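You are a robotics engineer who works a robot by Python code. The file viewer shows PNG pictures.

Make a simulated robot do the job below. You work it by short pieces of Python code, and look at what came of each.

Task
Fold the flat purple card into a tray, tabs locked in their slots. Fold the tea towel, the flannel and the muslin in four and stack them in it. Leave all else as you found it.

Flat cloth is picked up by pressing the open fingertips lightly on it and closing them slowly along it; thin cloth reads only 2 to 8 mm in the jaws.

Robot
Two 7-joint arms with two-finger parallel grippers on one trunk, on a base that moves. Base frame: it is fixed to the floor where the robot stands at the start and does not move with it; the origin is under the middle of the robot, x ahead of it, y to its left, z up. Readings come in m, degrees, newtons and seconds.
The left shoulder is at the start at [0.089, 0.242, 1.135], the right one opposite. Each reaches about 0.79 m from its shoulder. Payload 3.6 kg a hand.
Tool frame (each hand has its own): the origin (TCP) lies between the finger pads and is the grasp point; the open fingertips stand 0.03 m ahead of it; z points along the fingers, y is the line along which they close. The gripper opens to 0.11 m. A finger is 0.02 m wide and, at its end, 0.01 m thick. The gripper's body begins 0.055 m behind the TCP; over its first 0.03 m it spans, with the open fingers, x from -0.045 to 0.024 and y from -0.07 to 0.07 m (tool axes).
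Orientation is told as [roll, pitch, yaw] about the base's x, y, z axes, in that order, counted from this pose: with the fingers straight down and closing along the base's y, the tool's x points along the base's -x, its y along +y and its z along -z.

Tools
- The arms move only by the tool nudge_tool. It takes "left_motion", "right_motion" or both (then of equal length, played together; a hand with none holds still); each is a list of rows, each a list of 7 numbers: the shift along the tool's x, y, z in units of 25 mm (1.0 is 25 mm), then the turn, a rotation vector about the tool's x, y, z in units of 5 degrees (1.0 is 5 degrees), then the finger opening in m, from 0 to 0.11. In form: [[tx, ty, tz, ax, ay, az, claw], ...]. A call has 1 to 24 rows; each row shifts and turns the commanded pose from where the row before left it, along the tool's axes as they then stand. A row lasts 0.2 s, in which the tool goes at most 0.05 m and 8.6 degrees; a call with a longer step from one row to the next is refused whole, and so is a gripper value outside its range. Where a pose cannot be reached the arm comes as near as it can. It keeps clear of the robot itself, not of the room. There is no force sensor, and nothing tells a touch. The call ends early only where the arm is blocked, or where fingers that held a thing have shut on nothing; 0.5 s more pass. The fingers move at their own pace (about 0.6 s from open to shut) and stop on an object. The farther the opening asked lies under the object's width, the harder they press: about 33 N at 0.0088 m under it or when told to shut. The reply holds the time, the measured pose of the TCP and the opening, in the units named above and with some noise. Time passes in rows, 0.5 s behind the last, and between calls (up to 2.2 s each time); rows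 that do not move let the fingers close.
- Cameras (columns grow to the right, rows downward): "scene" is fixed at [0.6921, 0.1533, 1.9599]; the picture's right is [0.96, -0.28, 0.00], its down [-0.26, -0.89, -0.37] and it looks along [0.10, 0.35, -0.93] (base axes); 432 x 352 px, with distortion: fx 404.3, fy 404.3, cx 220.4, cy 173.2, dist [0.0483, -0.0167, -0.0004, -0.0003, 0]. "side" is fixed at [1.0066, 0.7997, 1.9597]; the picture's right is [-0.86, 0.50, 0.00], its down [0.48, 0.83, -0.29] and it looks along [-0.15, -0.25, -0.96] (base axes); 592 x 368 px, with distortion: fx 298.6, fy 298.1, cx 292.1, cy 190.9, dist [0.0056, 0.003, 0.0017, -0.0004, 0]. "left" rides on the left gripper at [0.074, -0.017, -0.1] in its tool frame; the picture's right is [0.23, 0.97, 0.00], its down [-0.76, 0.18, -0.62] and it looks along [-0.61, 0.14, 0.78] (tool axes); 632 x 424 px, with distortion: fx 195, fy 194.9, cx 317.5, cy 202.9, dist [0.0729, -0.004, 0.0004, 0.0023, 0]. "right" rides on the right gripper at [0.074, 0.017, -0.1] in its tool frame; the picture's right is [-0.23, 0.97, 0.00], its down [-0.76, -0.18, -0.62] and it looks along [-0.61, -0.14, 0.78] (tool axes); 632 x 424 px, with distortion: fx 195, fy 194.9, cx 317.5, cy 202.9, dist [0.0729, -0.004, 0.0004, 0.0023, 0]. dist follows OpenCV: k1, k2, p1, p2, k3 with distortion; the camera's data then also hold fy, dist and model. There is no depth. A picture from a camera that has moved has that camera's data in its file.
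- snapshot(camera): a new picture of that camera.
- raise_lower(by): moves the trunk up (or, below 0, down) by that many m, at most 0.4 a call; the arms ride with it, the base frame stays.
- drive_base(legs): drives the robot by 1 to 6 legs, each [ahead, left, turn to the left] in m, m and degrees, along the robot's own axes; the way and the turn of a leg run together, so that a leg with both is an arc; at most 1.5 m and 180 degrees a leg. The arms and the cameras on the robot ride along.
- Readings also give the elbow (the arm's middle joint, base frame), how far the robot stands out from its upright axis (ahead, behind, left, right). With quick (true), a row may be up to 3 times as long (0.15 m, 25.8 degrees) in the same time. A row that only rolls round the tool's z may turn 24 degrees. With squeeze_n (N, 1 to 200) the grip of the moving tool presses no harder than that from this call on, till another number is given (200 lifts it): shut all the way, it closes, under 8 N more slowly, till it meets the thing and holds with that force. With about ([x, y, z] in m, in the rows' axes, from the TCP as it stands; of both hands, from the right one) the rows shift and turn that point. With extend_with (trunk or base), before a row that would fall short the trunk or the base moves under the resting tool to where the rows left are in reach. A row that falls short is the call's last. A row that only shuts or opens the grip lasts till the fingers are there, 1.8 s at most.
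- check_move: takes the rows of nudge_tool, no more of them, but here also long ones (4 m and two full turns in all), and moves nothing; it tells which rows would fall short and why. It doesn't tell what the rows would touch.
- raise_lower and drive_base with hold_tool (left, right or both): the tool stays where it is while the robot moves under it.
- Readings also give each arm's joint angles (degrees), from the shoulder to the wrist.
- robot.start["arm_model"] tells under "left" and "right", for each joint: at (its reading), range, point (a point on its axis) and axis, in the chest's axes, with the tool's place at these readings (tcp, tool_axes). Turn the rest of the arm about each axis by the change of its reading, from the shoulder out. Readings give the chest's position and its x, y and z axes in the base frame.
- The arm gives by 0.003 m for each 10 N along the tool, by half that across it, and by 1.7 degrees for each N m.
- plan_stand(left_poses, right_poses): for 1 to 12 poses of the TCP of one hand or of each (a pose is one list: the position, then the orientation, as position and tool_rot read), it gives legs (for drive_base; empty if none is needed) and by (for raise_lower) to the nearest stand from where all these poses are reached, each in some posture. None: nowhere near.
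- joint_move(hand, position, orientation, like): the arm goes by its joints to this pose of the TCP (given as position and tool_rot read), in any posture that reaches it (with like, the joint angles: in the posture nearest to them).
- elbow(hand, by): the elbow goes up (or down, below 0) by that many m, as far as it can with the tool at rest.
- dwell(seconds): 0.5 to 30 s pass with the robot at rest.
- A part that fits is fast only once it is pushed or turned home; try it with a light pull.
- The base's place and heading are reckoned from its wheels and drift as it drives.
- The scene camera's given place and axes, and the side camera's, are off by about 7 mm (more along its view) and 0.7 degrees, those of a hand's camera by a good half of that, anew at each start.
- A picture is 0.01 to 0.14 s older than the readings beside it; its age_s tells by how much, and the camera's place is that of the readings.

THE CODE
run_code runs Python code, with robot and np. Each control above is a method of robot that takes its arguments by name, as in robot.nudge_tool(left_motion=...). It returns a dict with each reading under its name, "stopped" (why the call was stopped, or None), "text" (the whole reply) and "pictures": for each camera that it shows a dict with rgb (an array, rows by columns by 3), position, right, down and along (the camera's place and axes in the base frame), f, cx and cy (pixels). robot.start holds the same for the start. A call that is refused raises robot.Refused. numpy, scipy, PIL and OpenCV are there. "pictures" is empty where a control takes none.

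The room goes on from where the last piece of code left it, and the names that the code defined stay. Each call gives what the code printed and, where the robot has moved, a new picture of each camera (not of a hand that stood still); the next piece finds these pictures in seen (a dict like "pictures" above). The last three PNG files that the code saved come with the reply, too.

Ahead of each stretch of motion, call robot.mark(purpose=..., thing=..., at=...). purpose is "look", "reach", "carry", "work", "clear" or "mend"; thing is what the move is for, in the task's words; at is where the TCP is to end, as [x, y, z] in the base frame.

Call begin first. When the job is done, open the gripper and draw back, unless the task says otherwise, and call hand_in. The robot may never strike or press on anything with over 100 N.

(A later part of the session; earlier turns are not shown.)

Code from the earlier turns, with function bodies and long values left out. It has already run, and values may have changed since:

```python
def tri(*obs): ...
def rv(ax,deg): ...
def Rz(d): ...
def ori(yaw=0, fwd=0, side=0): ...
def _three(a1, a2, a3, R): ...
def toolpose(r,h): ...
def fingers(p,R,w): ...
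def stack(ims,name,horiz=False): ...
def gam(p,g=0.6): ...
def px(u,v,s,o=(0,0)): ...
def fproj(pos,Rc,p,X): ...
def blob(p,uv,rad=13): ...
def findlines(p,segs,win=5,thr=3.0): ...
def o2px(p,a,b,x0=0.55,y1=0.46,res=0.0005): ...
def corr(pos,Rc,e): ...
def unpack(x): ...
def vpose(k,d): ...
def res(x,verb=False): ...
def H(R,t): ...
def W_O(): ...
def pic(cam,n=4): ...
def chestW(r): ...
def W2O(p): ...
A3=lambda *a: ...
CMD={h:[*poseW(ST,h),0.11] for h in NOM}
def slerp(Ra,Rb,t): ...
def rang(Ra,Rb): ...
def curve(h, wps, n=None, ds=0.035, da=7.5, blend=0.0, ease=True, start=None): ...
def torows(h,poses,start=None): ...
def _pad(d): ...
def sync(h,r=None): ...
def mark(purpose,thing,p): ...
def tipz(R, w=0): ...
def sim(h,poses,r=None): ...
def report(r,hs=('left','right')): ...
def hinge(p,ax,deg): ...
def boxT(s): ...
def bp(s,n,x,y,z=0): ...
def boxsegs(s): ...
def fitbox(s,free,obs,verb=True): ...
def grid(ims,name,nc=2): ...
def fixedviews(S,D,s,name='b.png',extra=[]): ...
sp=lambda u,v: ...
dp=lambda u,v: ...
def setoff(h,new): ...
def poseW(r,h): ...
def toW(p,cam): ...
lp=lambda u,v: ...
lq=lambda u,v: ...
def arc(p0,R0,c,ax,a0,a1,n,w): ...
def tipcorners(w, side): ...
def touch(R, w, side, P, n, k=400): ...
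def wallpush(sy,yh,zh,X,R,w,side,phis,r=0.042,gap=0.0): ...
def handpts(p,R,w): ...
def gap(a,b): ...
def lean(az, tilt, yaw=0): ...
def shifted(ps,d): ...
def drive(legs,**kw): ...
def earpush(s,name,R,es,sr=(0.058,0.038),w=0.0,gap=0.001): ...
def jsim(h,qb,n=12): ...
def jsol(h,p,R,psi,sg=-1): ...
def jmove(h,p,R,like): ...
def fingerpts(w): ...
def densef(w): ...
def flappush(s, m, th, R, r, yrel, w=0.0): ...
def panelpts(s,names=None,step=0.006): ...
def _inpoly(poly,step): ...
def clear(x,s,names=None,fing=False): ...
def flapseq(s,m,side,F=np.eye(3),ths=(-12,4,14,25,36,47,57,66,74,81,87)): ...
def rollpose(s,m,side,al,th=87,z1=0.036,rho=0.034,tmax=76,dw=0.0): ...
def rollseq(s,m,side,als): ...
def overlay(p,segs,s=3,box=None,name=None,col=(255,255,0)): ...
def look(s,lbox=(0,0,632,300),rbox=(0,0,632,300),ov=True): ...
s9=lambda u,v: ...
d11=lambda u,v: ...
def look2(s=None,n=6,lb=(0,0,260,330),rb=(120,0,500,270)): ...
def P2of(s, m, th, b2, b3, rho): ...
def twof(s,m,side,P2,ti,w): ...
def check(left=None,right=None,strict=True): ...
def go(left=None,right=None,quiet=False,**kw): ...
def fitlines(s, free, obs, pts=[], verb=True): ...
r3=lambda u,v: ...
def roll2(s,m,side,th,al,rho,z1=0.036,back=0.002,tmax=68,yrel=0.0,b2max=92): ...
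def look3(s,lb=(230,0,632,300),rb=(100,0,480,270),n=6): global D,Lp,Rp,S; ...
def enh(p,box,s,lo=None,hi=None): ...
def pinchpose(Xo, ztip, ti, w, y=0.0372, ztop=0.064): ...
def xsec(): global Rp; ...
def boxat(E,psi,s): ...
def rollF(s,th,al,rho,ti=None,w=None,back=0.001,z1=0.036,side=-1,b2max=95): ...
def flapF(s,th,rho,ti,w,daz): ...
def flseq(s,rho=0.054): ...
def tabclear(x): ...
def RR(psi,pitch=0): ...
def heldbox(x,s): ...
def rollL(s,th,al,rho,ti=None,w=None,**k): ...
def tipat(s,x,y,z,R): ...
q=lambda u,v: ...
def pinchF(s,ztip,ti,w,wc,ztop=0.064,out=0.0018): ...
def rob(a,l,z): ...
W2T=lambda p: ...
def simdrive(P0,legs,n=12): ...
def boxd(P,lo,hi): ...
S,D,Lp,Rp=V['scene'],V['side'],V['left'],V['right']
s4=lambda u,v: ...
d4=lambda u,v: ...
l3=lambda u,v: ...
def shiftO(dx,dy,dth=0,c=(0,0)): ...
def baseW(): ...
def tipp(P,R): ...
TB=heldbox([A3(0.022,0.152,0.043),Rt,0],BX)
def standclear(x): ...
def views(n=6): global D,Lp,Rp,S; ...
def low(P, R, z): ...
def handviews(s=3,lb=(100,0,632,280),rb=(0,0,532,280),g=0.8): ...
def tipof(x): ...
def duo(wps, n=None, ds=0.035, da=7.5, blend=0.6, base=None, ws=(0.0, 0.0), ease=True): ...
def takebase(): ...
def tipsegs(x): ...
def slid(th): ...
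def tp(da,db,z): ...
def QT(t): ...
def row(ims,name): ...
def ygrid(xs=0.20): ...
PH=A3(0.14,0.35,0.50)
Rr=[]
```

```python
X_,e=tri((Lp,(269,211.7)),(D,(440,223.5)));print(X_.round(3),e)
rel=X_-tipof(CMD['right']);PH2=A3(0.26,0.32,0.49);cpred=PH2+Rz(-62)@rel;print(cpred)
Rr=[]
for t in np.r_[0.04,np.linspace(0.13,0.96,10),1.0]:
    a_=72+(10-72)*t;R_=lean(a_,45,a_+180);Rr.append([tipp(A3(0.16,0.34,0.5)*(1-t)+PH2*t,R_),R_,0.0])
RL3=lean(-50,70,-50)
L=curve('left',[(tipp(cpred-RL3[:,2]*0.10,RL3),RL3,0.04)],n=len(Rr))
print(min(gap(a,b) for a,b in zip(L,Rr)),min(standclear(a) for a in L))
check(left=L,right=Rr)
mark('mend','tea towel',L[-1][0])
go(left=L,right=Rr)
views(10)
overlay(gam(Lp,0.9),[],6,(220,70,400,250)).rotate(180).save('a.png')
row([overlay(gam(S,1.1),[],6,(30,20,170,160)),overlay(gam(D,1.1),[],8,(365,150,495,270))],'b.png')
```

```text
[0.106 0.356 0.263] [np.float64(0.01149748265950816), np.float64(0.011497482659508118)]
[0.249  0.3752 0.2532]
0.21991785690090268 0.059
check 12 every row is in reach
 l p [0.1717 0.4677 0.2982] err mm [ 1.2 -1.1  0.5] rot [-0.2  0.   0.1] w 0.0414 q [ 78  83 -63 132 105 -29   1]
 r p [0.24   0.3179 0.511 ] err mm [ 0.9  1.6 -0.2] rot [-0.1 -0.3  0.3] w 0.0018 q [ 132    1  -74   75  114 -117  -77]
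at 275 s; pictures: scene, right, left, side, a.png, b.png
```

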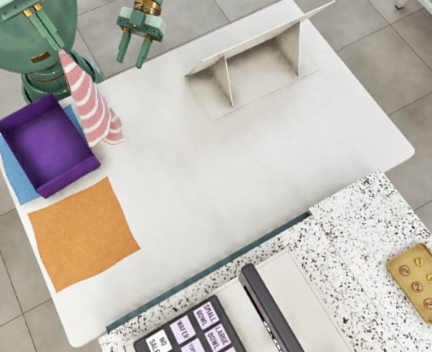

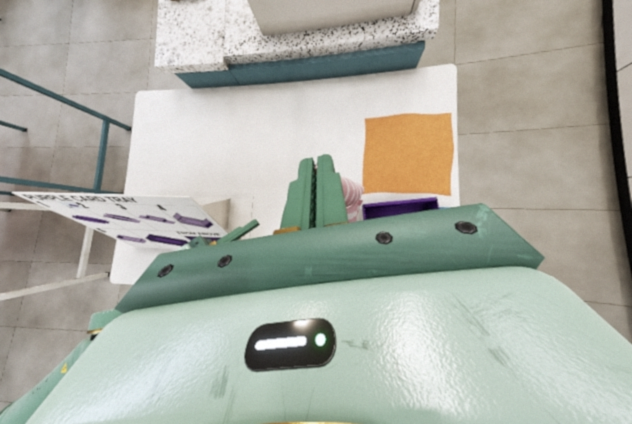

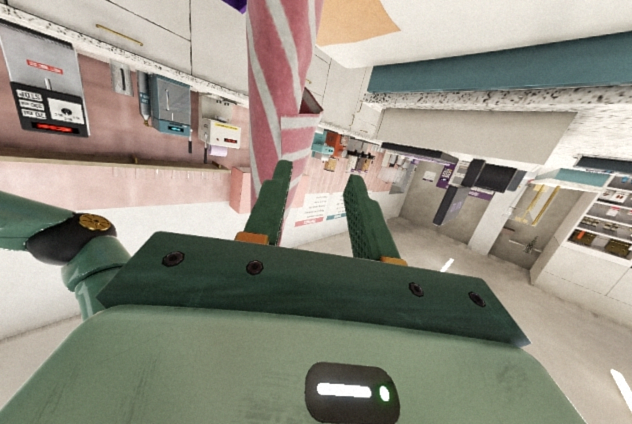

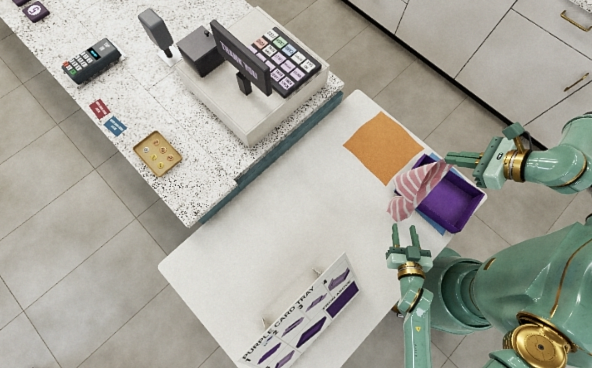

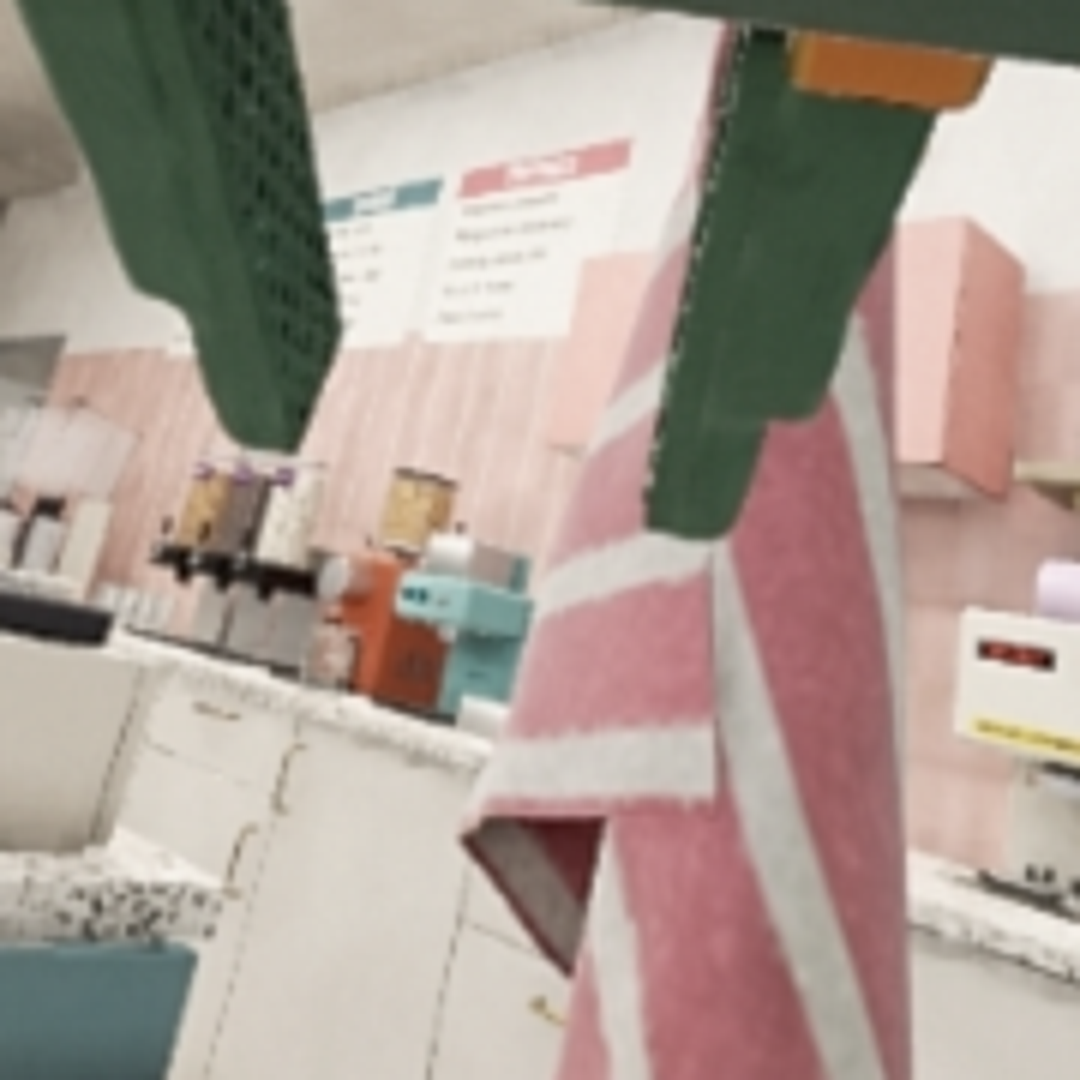

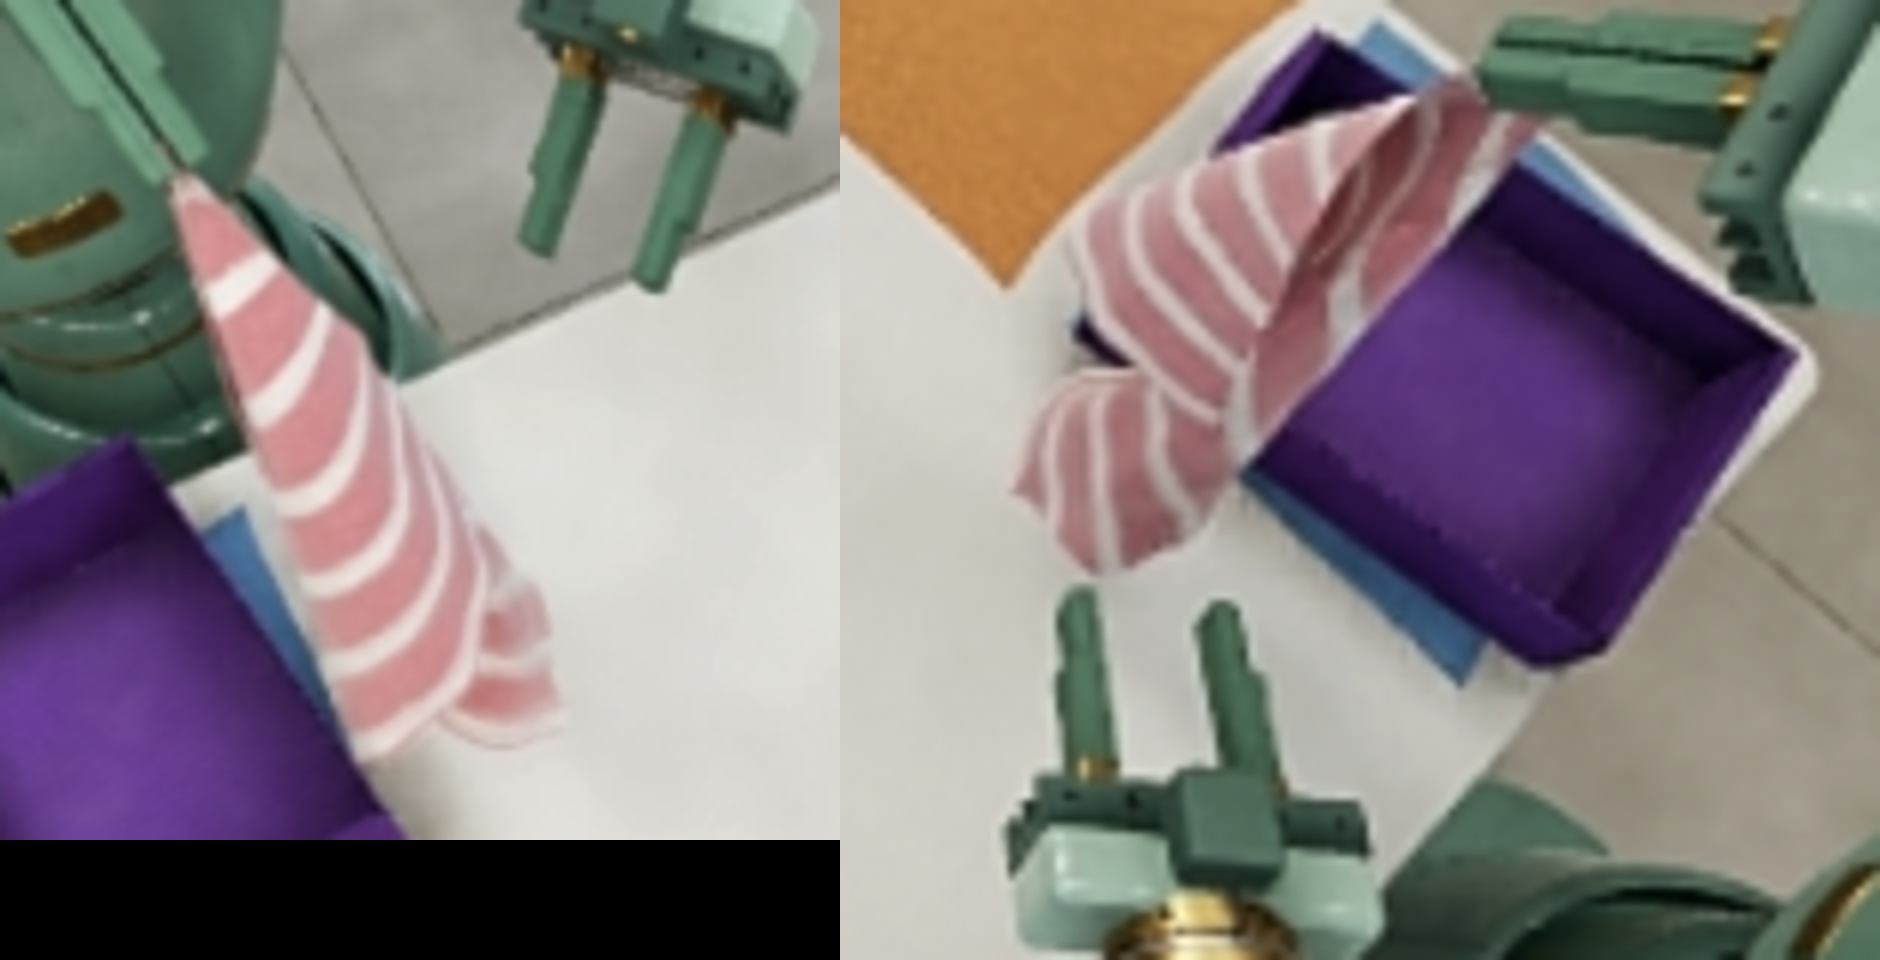

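```python
x=CMD['left']
def rep(nm,*o):
    X_,e=tri(*o);print(nm,X_.round(3),np.round(e,3),'tool',((X_-tipof(x))@x[1]).round(3));return X_
cC=rep('corner',(Lp,(281.3,116.3)),(D,(411.9,202.75)))
c2=rep('2nd stripe',(Lp,(281.3,157.5)),(D,(415.6,196.9)))
c3=rep('bend',(Lp,(400-462/6,250-838/6)),(D,(365+(1068-840)/8,150+235/8)),(S,(30+362/6,20+758/6)))
sg=[[tipof(x),tipof(x)+x[1][:,2]*0.12]]+[[tipof(x)+x[1][:,2]*d+x[1][:,1]*s*0.04 for s in(-1,1)] for d in(0,0.04,0.08,0.12)]
row([overlay(gam(D,1.0),sg,16,(380,165,440,235)),overlay(gam(S,1.0),sg,10,(60,40,150,152))],'b.png')
```

```text
corner [0.215 0.357 0.247] [0.003 0.003] tool [ 0.009 -0.038  0.095]
2nd stripe [0.223 0.355 0.289] [0.002 0.002] tool [-0.033 -0.032  0.087]
bend [0.318 0.296 0.208] [0.013 0.025 0.026] tool [0.006 0.002 0.214]
at 275 s; pictures: b.png
```

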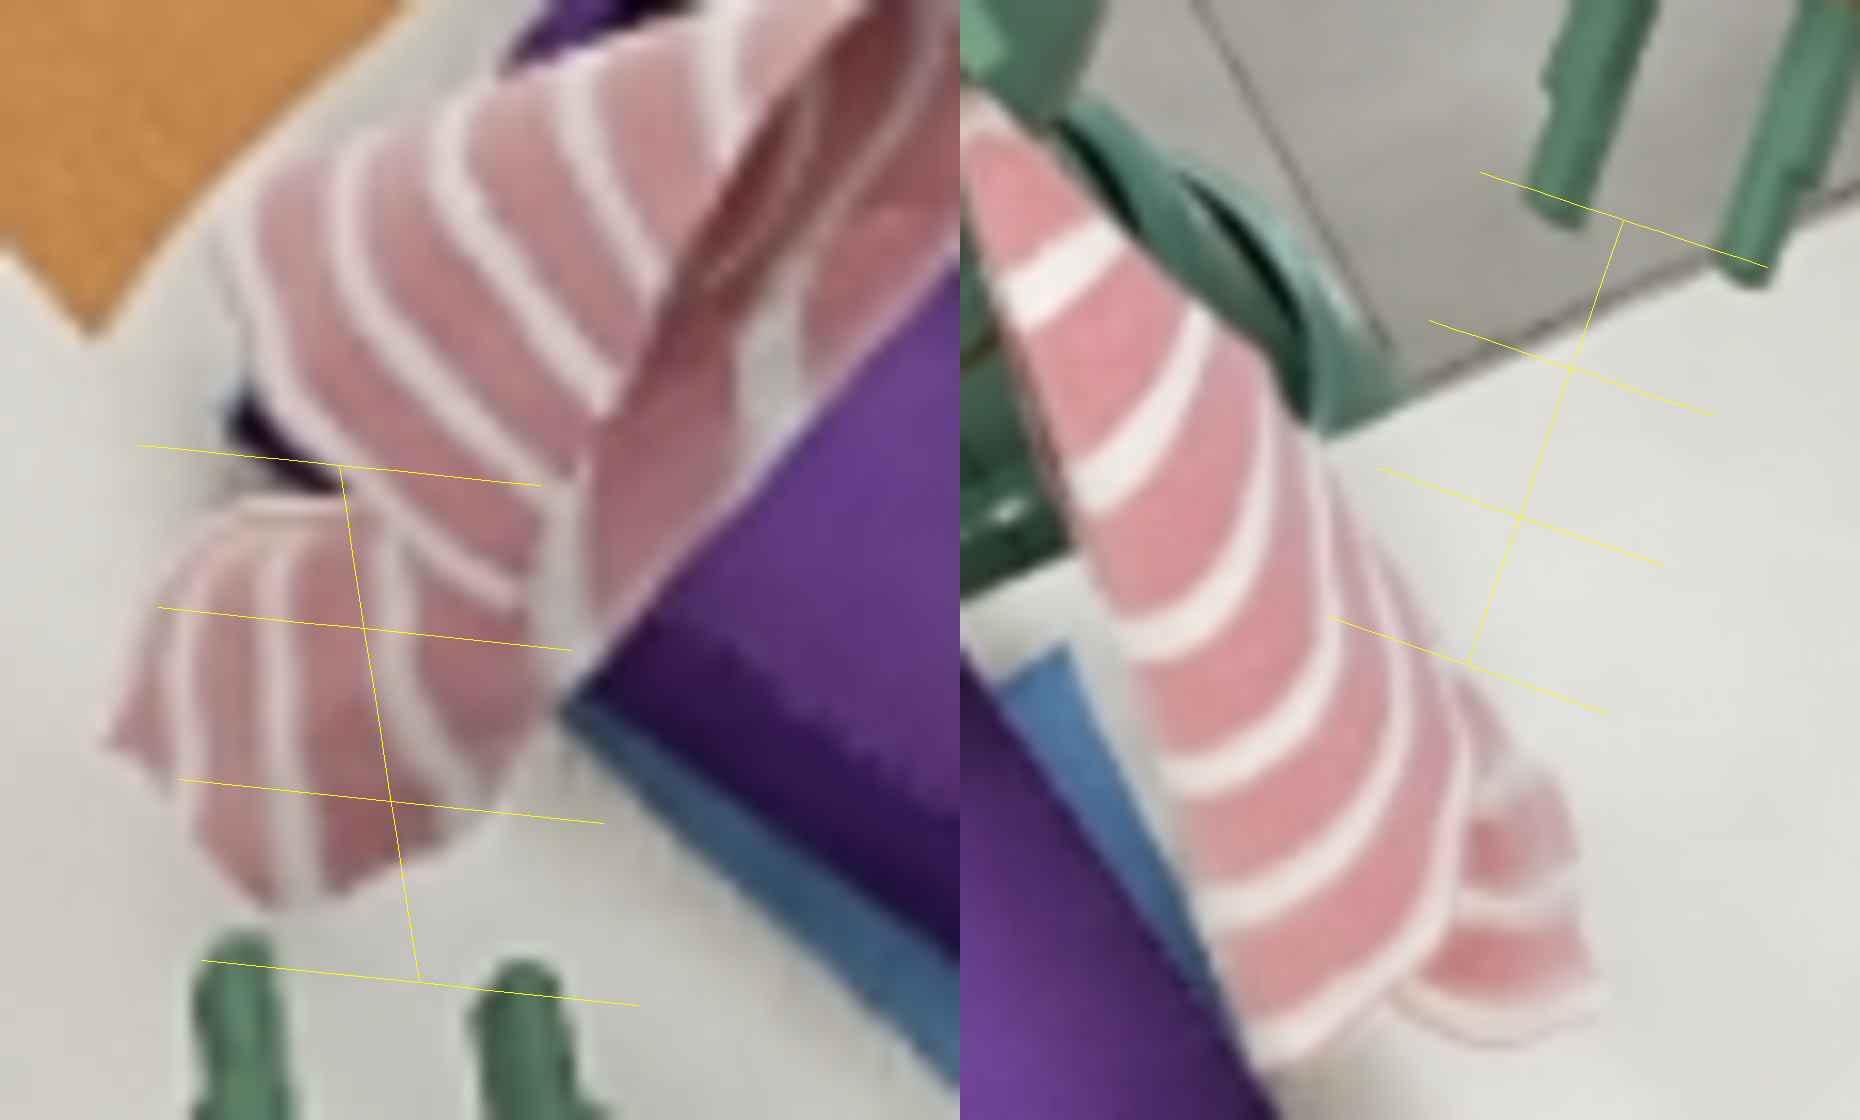

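```python
dv=A3(0.06,0.005,0.0)
Rr=curve('right',[(CMD['right'][0]+dv,None,0)],n=8)
cC2=cC+dv
RL3=lean(-24,75,-24)
hov=cC2+A3(0,0,0.009)-RL3[:,2]*0.045+RL3[:,1]*0.004
L=curve('left',[(tipp(hov,RL3),RL3,0.03)],n=8)
check(left=L,right=Rr)
mark('mend','tea towel',L[-1][0])
go(left=L,right=Rr)
views(10)
x=CMD['left']
sg=[[tipof(x),tipof(x)+x[1][:,2]*0.12]]+[[tipof(x)+x[1][:,2]*d+x[1][:,1]*s*0.04 for s in(-1,1)] for d in(0,0.04,0.08,0.12)]
overlay(gam(Lp,0.9),[],6,(220,70,400,250)).save('a.png')
row([overlay(gam(D,1.0),[],14,(365,155,435,230)),overlay(gam(S,1.0),[],9,(70,60,170,175))],'b.png')
```

```text
check 8 every row is in reach
 l p [0.2115 0.3943 0.2752] err mm [ 1.1 -0.7  0.3] rot [-0.1  0.3  0. ] w 0.0294 q [ 71  57 -63 139  36 -69  84]
 r p [0.3012 0.3236 0.5107] err mm [ 2.1  2.3 -0.5] rot [-0.2 -0.2  0.3] w 0.0018 q [ 128   -5  -72   58  104 -111  -92]
at 281 s; pictures: scene, right, left, side, a.png, b.png
```

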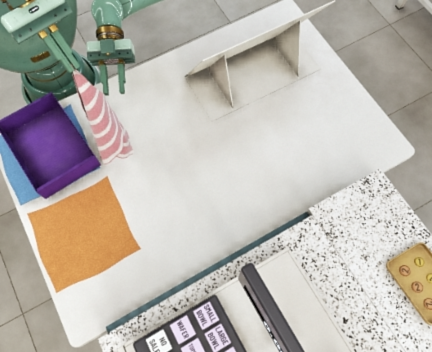

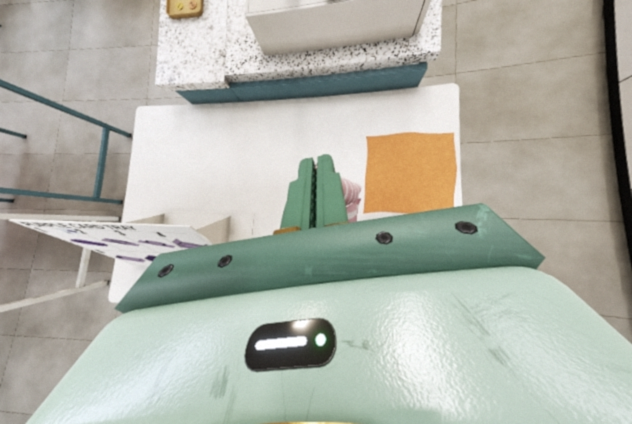

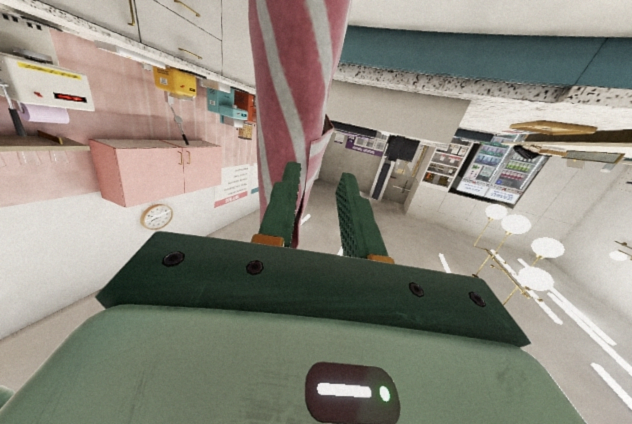

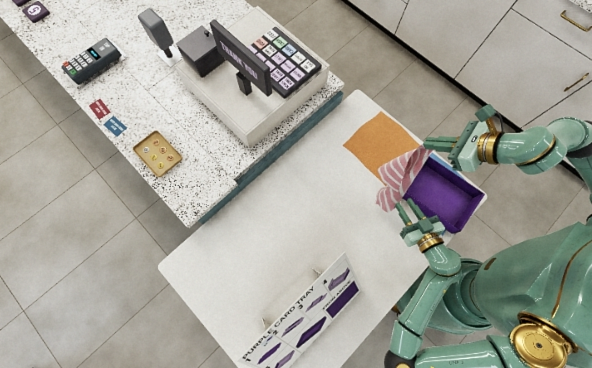

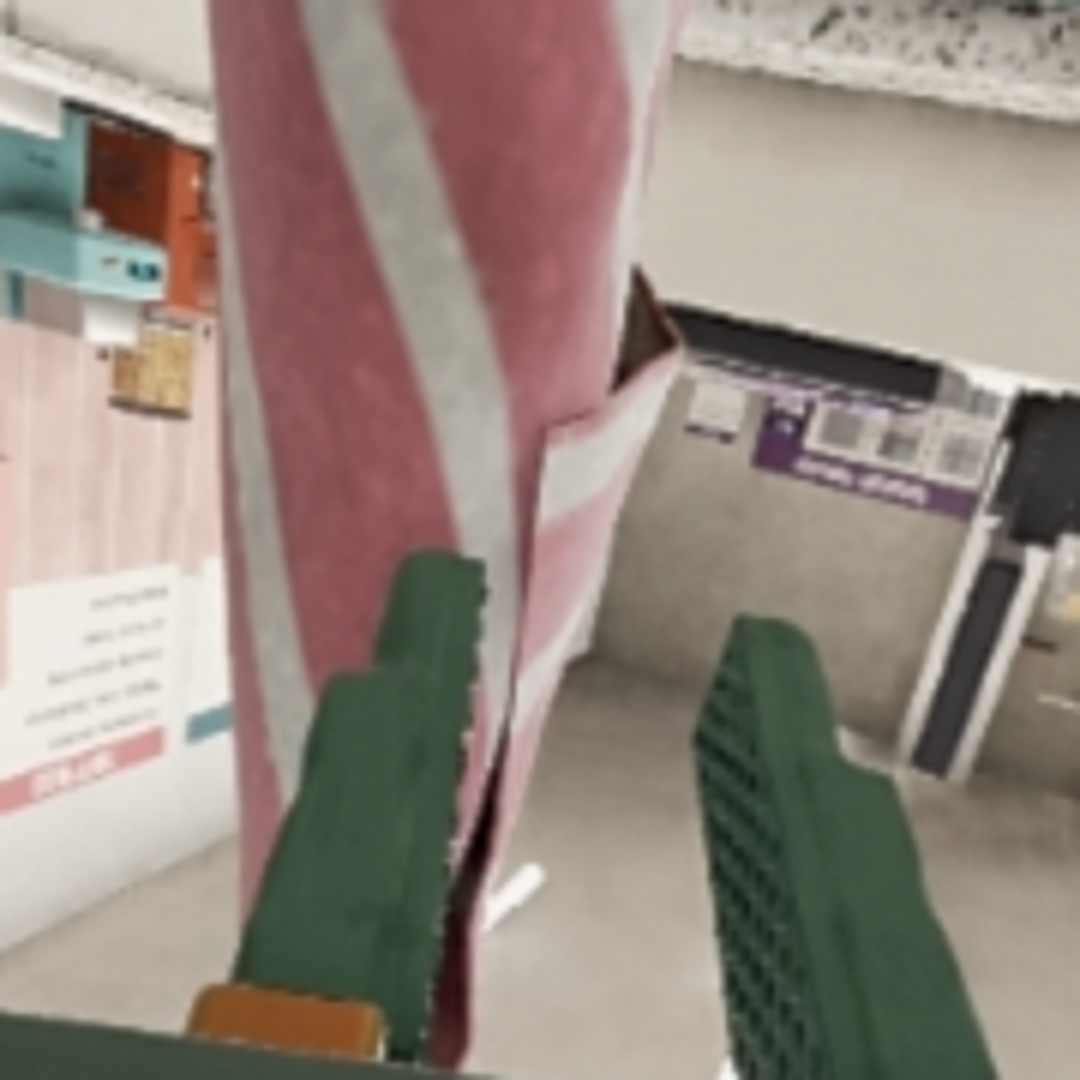

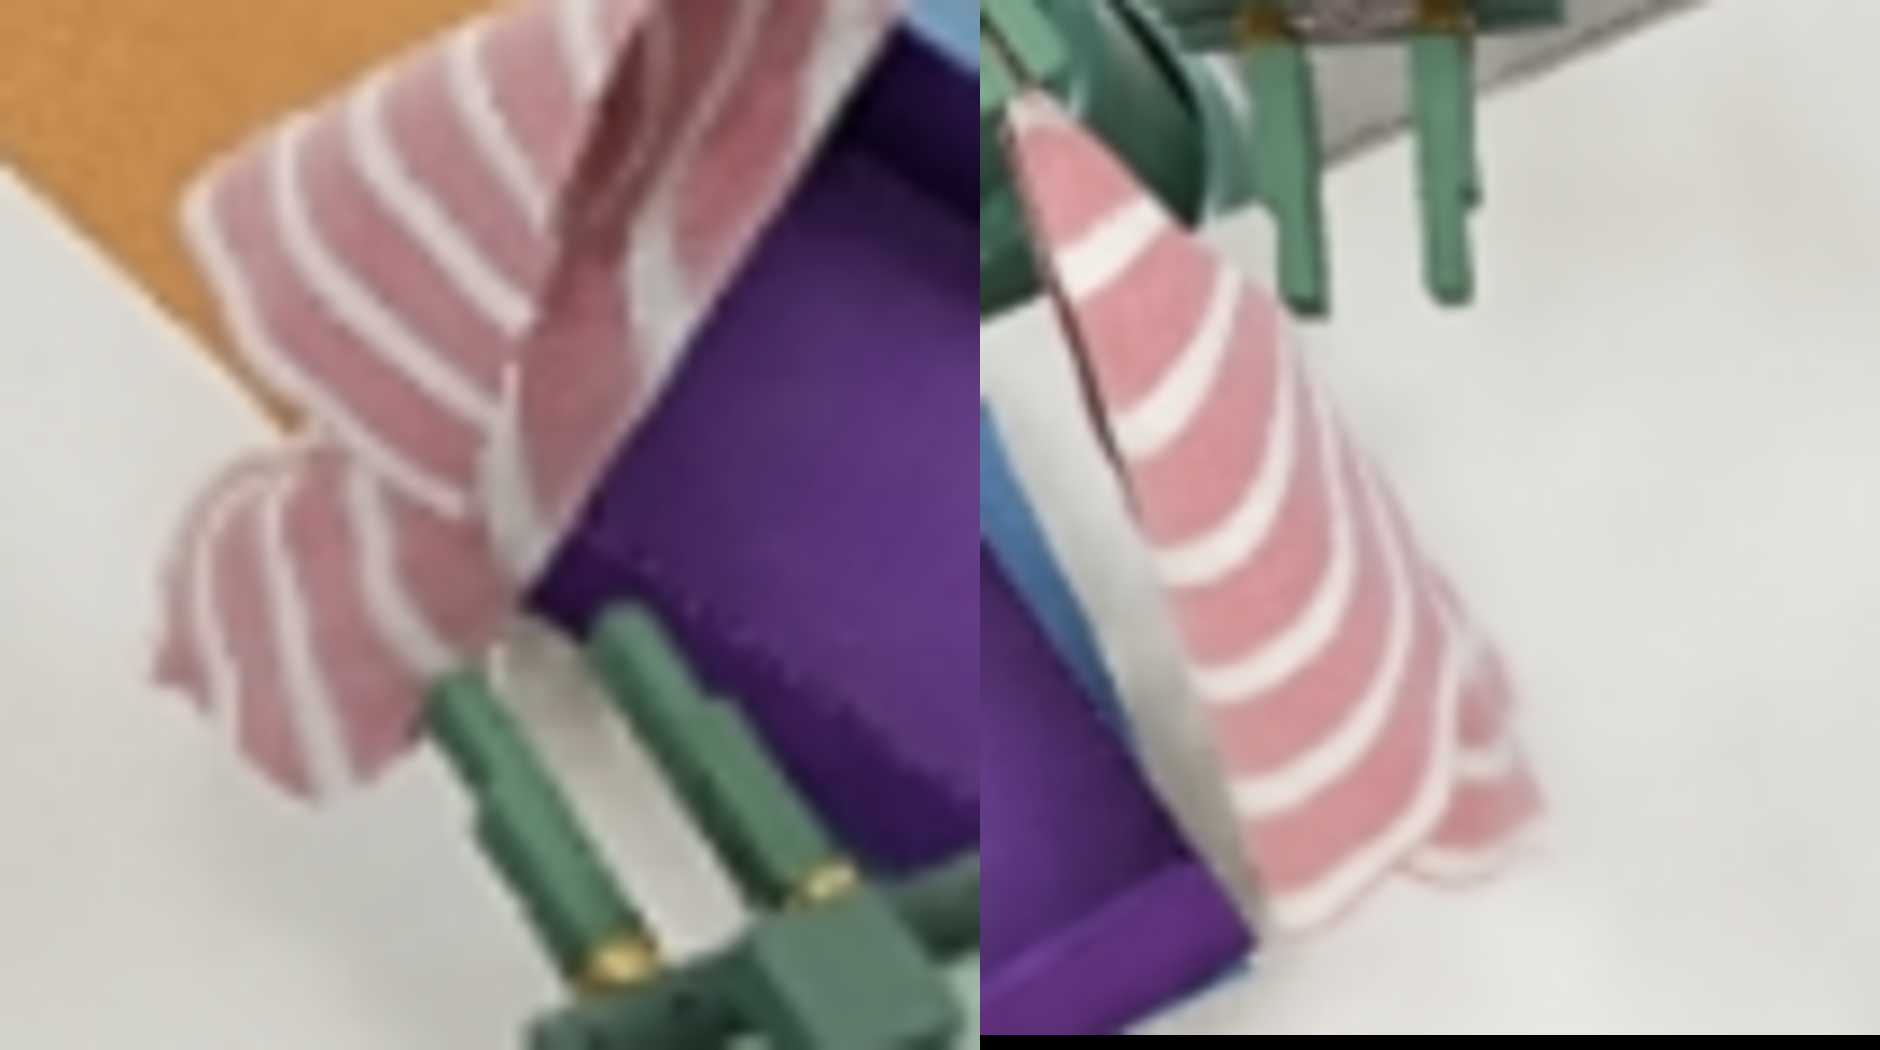

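```python
cC=rep('corner',(Lp,(310.8,140.8)),(D,(398,191.8)))
pl=np.array([(497,640),(490,520),(470,400),(430,270),(380,130),(340,10)],float)/6+[220,70]
pl=np.vstack([np.linspace(a,b,20) for a,b in zip(pl,pl[1:])])
for q in [(505,420),(497,470),(507,520),(522,565)]:
    uv=(365+q[0]/14,155+q[1]/14);best=min((tri((D,uv),(Lp,tuple(p_))) for p_ in pl),key=lambda t:t[1][0])
    print(q,best[0].round(3),np.round(best[1],4),((best[0]-tipof(x))@x[1]).round(3))
pl=np.array([(545,470),(610,440),(680,365)],float)/6+[220,70]
pl=np.vstack([np.linspace(a,b,30) for a,b in zip(pl,pl[1:])])
for q in [(450,498),(400,475),(340,425),(260,345)]:
    uv=(365+q[0]/14,155+q[1]/14);best=min((tri((D,uv),(Lp,tuple(p_))) for p_ in pl),key=lambda t:t[1][0])
    print('hem',q,best[0].round(3),np.round(best[1],4),((best[0]-tipof(x))@x[1]).round(3))
print(tri((D,(365+625/14,155+615/14)),(Lp,(220+445/6,70+570/6))),tipof(x)-x[1][:,1]*0.02)
```

```text
corner [0.27  0.361 0.246] [0.002 0.002] tool [ 0.01  -0.007  0.044]
(505, 420) [0.278 0.32  0.212] [0. 0.] [ 0.037 -0.041  0.075]
(497, 470) [0.272 0.347 0.246] [0.001 0.001] [ 0.009 -0.019  0.051]
(507, 520) [0.262 0.353 0.244] [0.0022 0.0022] [ 0.013 -0.018  0.04 ]
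(522, 565) [0.253 0.357 0.243] [0.0027 0.0027] [ 0.017 -0.017  0.03 ]
hem (450, 498) [0.276 0.363 0.25 ] [0. 0.] [ 0.005 -0.003  0.047]
hem (400, 475) [0.287 0.365 0.246] [0.0001 0.0001] [0.007 0.004 0.057]
hem (340, 425) [0.305 0.364 0.241] [0.0001 0.0001] [0.007 0.01  0.074]
hem (260, 345) [0.331 0.36  0.237] [0.0001 0.0001] [0.005 0.017 0.1  ]
(array([0.2321, 0.3633, 0.2624]), [np.float64(0.001429928581930587), np.float64(0.001429928581930716)]) [0.2287 0.365  0.2672]
at 281 s; pictures: none, as the robot has not moved
```

```python
RL4=lean(-12,75,-12)
hh=A3(1,0.03,-0.2);hh/=np.linalg.norm(hh);nn=A3(0,1,0)
p1=cC+0.010*nn-0.012*hh+A3(0,0,0.010);p2=cC+0.0125*nn+0.024*hh+A3(0,0,0.009)
L=curve('left',[(tipp(p1,RL4),RL4,0.03),(tipp(p2,RL4),RL4,0.03)],n=7,blend=0.2)
L+=[[L[-1][0],RL4,w] for w in(0.018,0.0,0.0)]
check(left=L)
mark('mend','tea towel',L[-1][0])
go(left=L)
views(10)
overlay(gam(Lp,0.9),[],6,(220,70,400,250)).save('a.png')
row([overlay(gam(D,1.0),[],14,(365,155,435,230)),overlay(gam(S,1.0),[],9,(70,60,170,175))],'b.png')
```

```text
check 10 every row is in reach
 l p [0.2671 0.3788 0.2582] err mm [ 1.5 -1.   0.4] rot [-0.3  0.2  0.1] w 0.0018 q [ 71  43 -66 128  32 -85  93]
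at 285 s; pictures: scene, left, side, a.png, b.png
```

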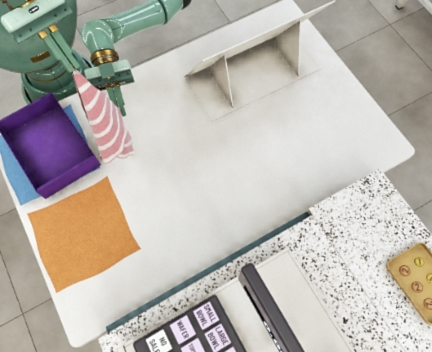

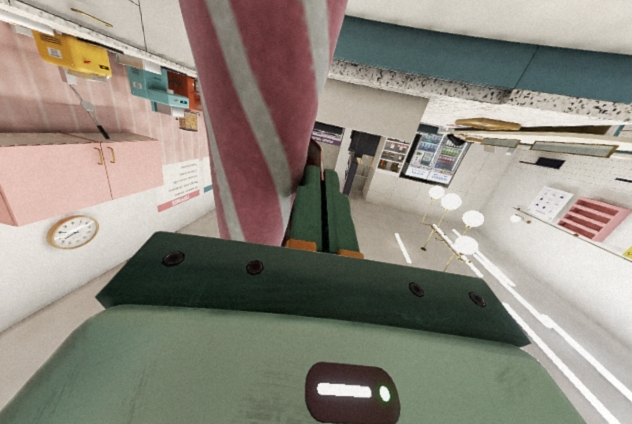

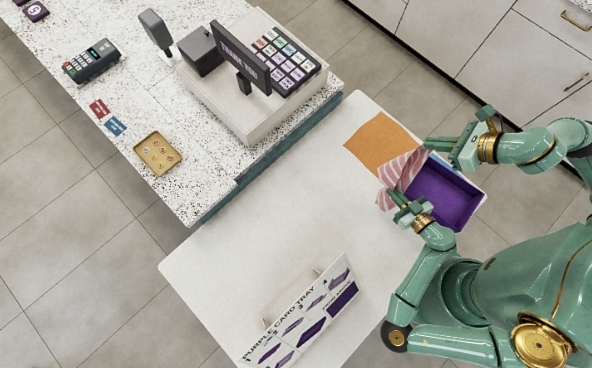

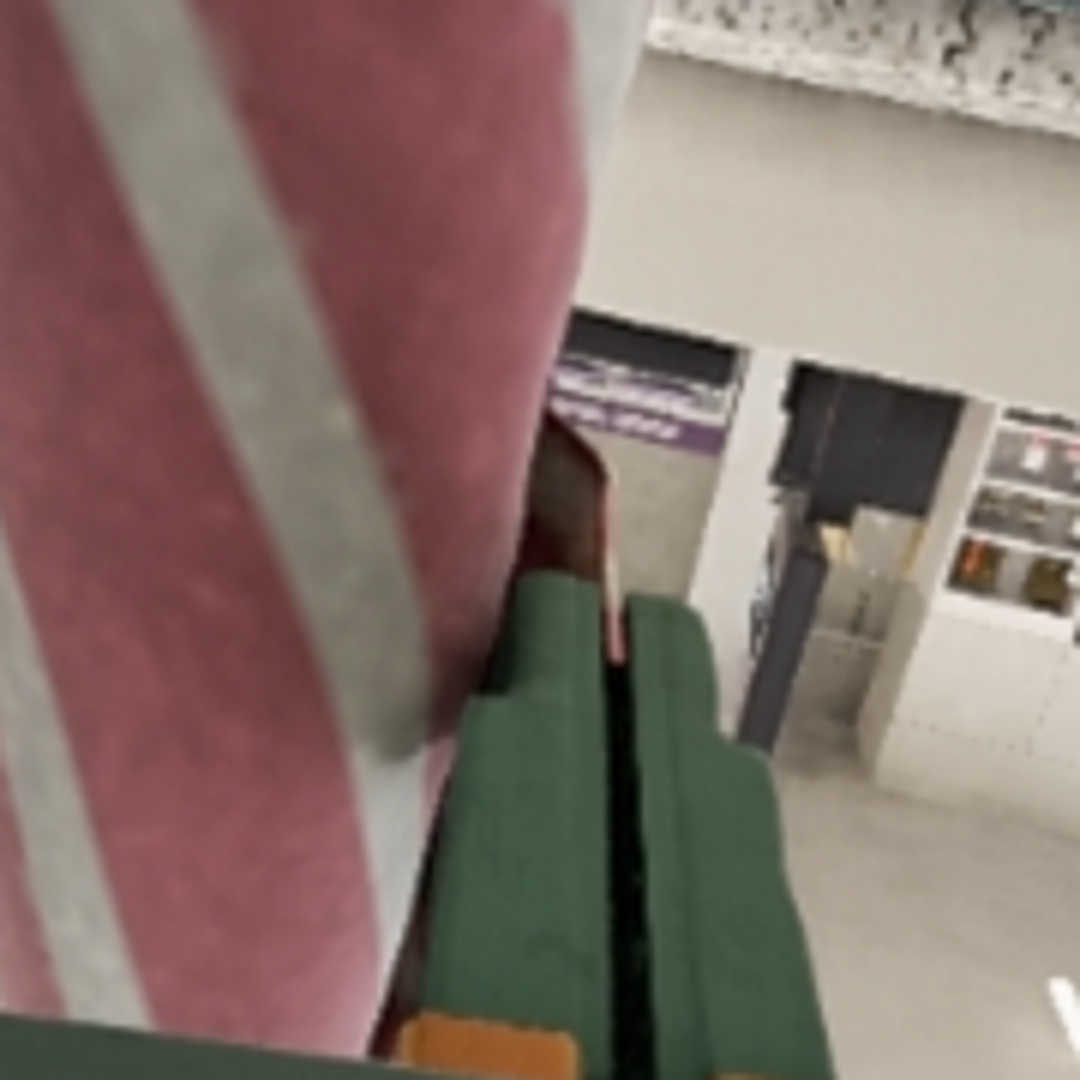

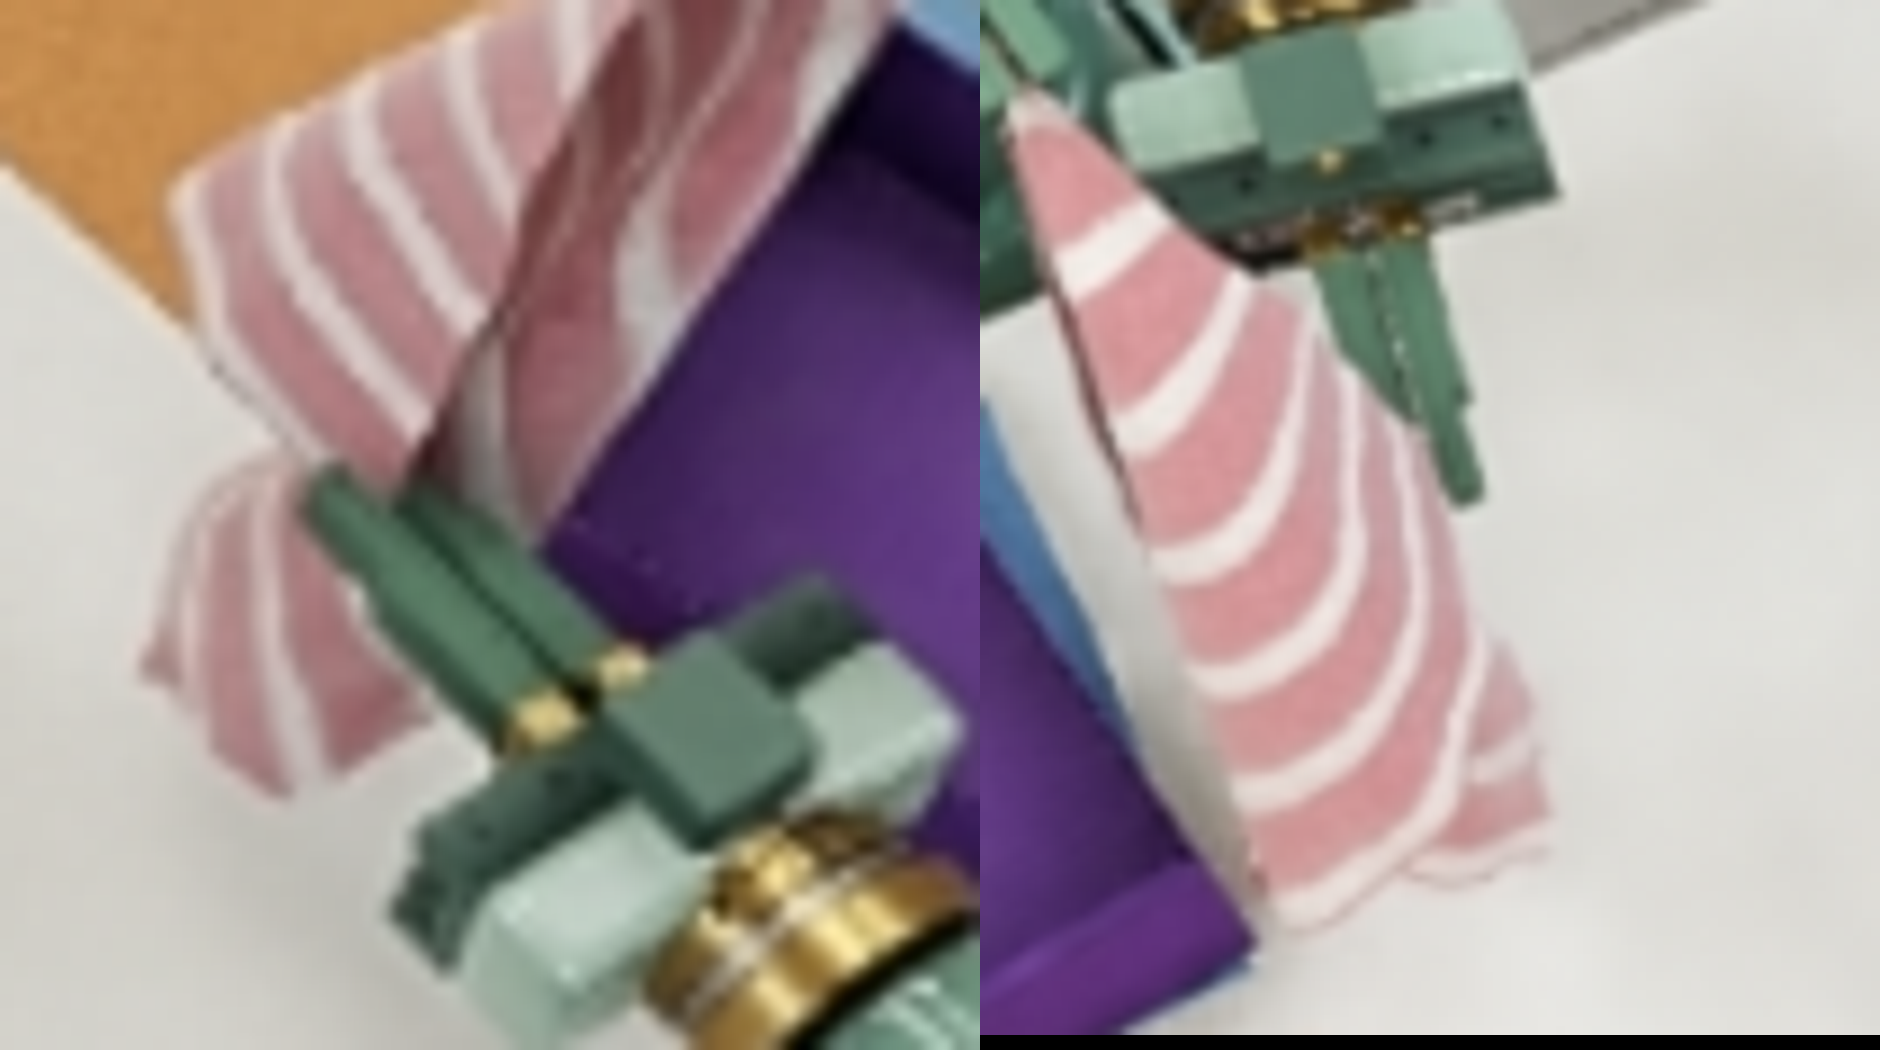

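```python
tl0=tipof(CMD['left']);tr0=tipof(CMD['right']);Rl0=CMD['left'][1];Rr0=CMD['right'][1]
YR,YL=0.297,0.537
RlH=ori(-15,32,0);RrH=lean(55,45,255)
def edgepath(n):
    L=[];Rr=[];d0=tl0-tr0;d1=A3(0,YL-YR,0);m0_=(tl0+tr0)/2;m1=A3(0.345,(YL+YR)/2,0.385)
    ax=np.cross(d0,d1);an=np.degrees(np.arccos(d0@d1/np.linalg.norm(d0)/np.linalg.norm(d1)));ax/=np.linalg.norm(ax)
    for s in np.linspace(0,1,n+1)[1:]:
        t=s*s*(3-2*s)*0.5+s*0.5;d=rv(ax,an*t)@d0/np.linalg.norm(d0)*(np.linalg.norm(d0)*(1-t)+(YL-YR)*t-0.015*np.sin(np.pi*t));m=m0_*(1-t)+m1*t+A3(0,0,0.015*np.sin(np.pi*t))
        Ra=slerp(Rl0,RlH,t);Rb=slerp(Rr0,RrH,t);L.append([tipp(m+d/2,Ra),Ra,0.0]);Rr.append([tipp(m-d/2,Rb),Rb,0.0])
    return L,Rr
L,Rr=edgepath(14)
print([round(float(gap(a,b)),3) for a,b in zip(L,Rr)],min(standclear(a) for a in L))
check(left=L,right=Rr,strict=False)
RlM=ori(-15,10,0);RrM=lean(75,30,262);RlE=ori(-15,0,0);RrE=lean(60,22,262)
def pair(X,z,Ra,Rb):return [tipp(A3(X,YL,z),Ra),Ra,0.0],[tipp(A3(X,YR,z),Rb),Rb,0.0]
ps=[pair(0.345,0.385,RlH,RrH),pair(0.24,0.26,ori(-15,25,0),lean(65,40,260)),pair(0.13,0.17,RlM,RrM),pair(0.23,0.125,RlE,lean(70,26,262)),pair(0.305,0.02,RlE,RrE)]
print([(float(standclear(a)),clear(b,TB,fing=True)) for a,b in ps])
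check(left=[L[6]]+[a for a,b in ps],right=[Rr[6]]+[b for a,b in ps],strict=False)
```

```text
[0.193, 0.187, 0.18, 0.172, 0.165, 0.157, 0.157, 0.157, 0.157, 0.161, 0.166, 0.165, 0.164, 0.164] 0.117
check 14 every row is in reach
[(0.152, (0.315, 'tip-1', 'oF')), (0.083, (0.188, 'tip-1', 'wL')), (0.096, (0.108, 'tip-1', 'wL')), (0.031, (0.064, 'tip+1', 'wL')), (0.034, (0.015, 'sh-1', 'oF'))]
check 6 right hand would fall short: row 6 (row 6: joint 7 at its end (1 is at the shoulder); short by 0.054 m and 2.0 degrees; another posture of the arm reaches the last pose; with extend_with the robot looks for a place from which the rows are in reach)
at 285 s; pictures: scene, side
```

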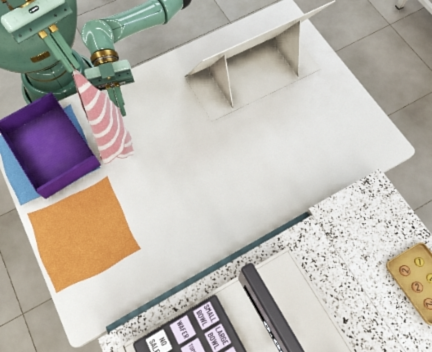

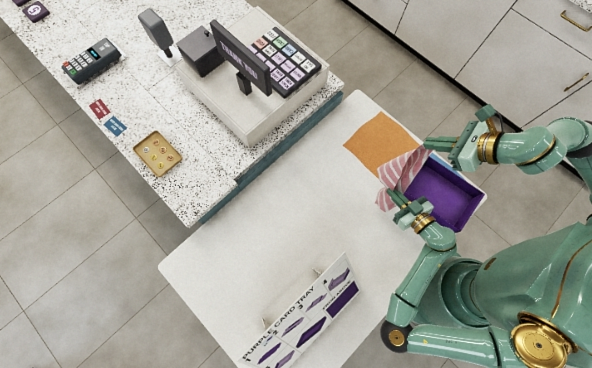

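```python
RrH=lean(55,45,245)
L,Rr=edgepath(14)
check(left=L,right=Rr)
mark('mend','tea towel',L[-1][0])
go(left=L,right=Rr)
views(10)
stack([overlay(gam(Lp,0.8),[],2),overlay(gam(Rp,0.8),[],2)],'d.png')
row([overlay(gam(S,1.0),[],5,(40,20,220,200)),overlay(gam(D,1.0),[],6,(310,140,460,290))],'b.png')
```

```text
check 14 every row is in reach
 l p [0.3301 0.5324 0.4104] err mm [ 1.  -4.6 -0. ] rot [-0.8  0.3 -1. ] w 0.0021 q [ 111   39  -64   78  114 -121   59]
 r p [0.3336 0.2859 0.4055] err mm [ 0.7  6.3 -0.7] rot [ 1.  -0.1  0.8] w 0.0018 q [ 101   10  -54   71  104  -94 -159]
at 290 s; pictures: scene, right, left, side, d.png, b.png
```

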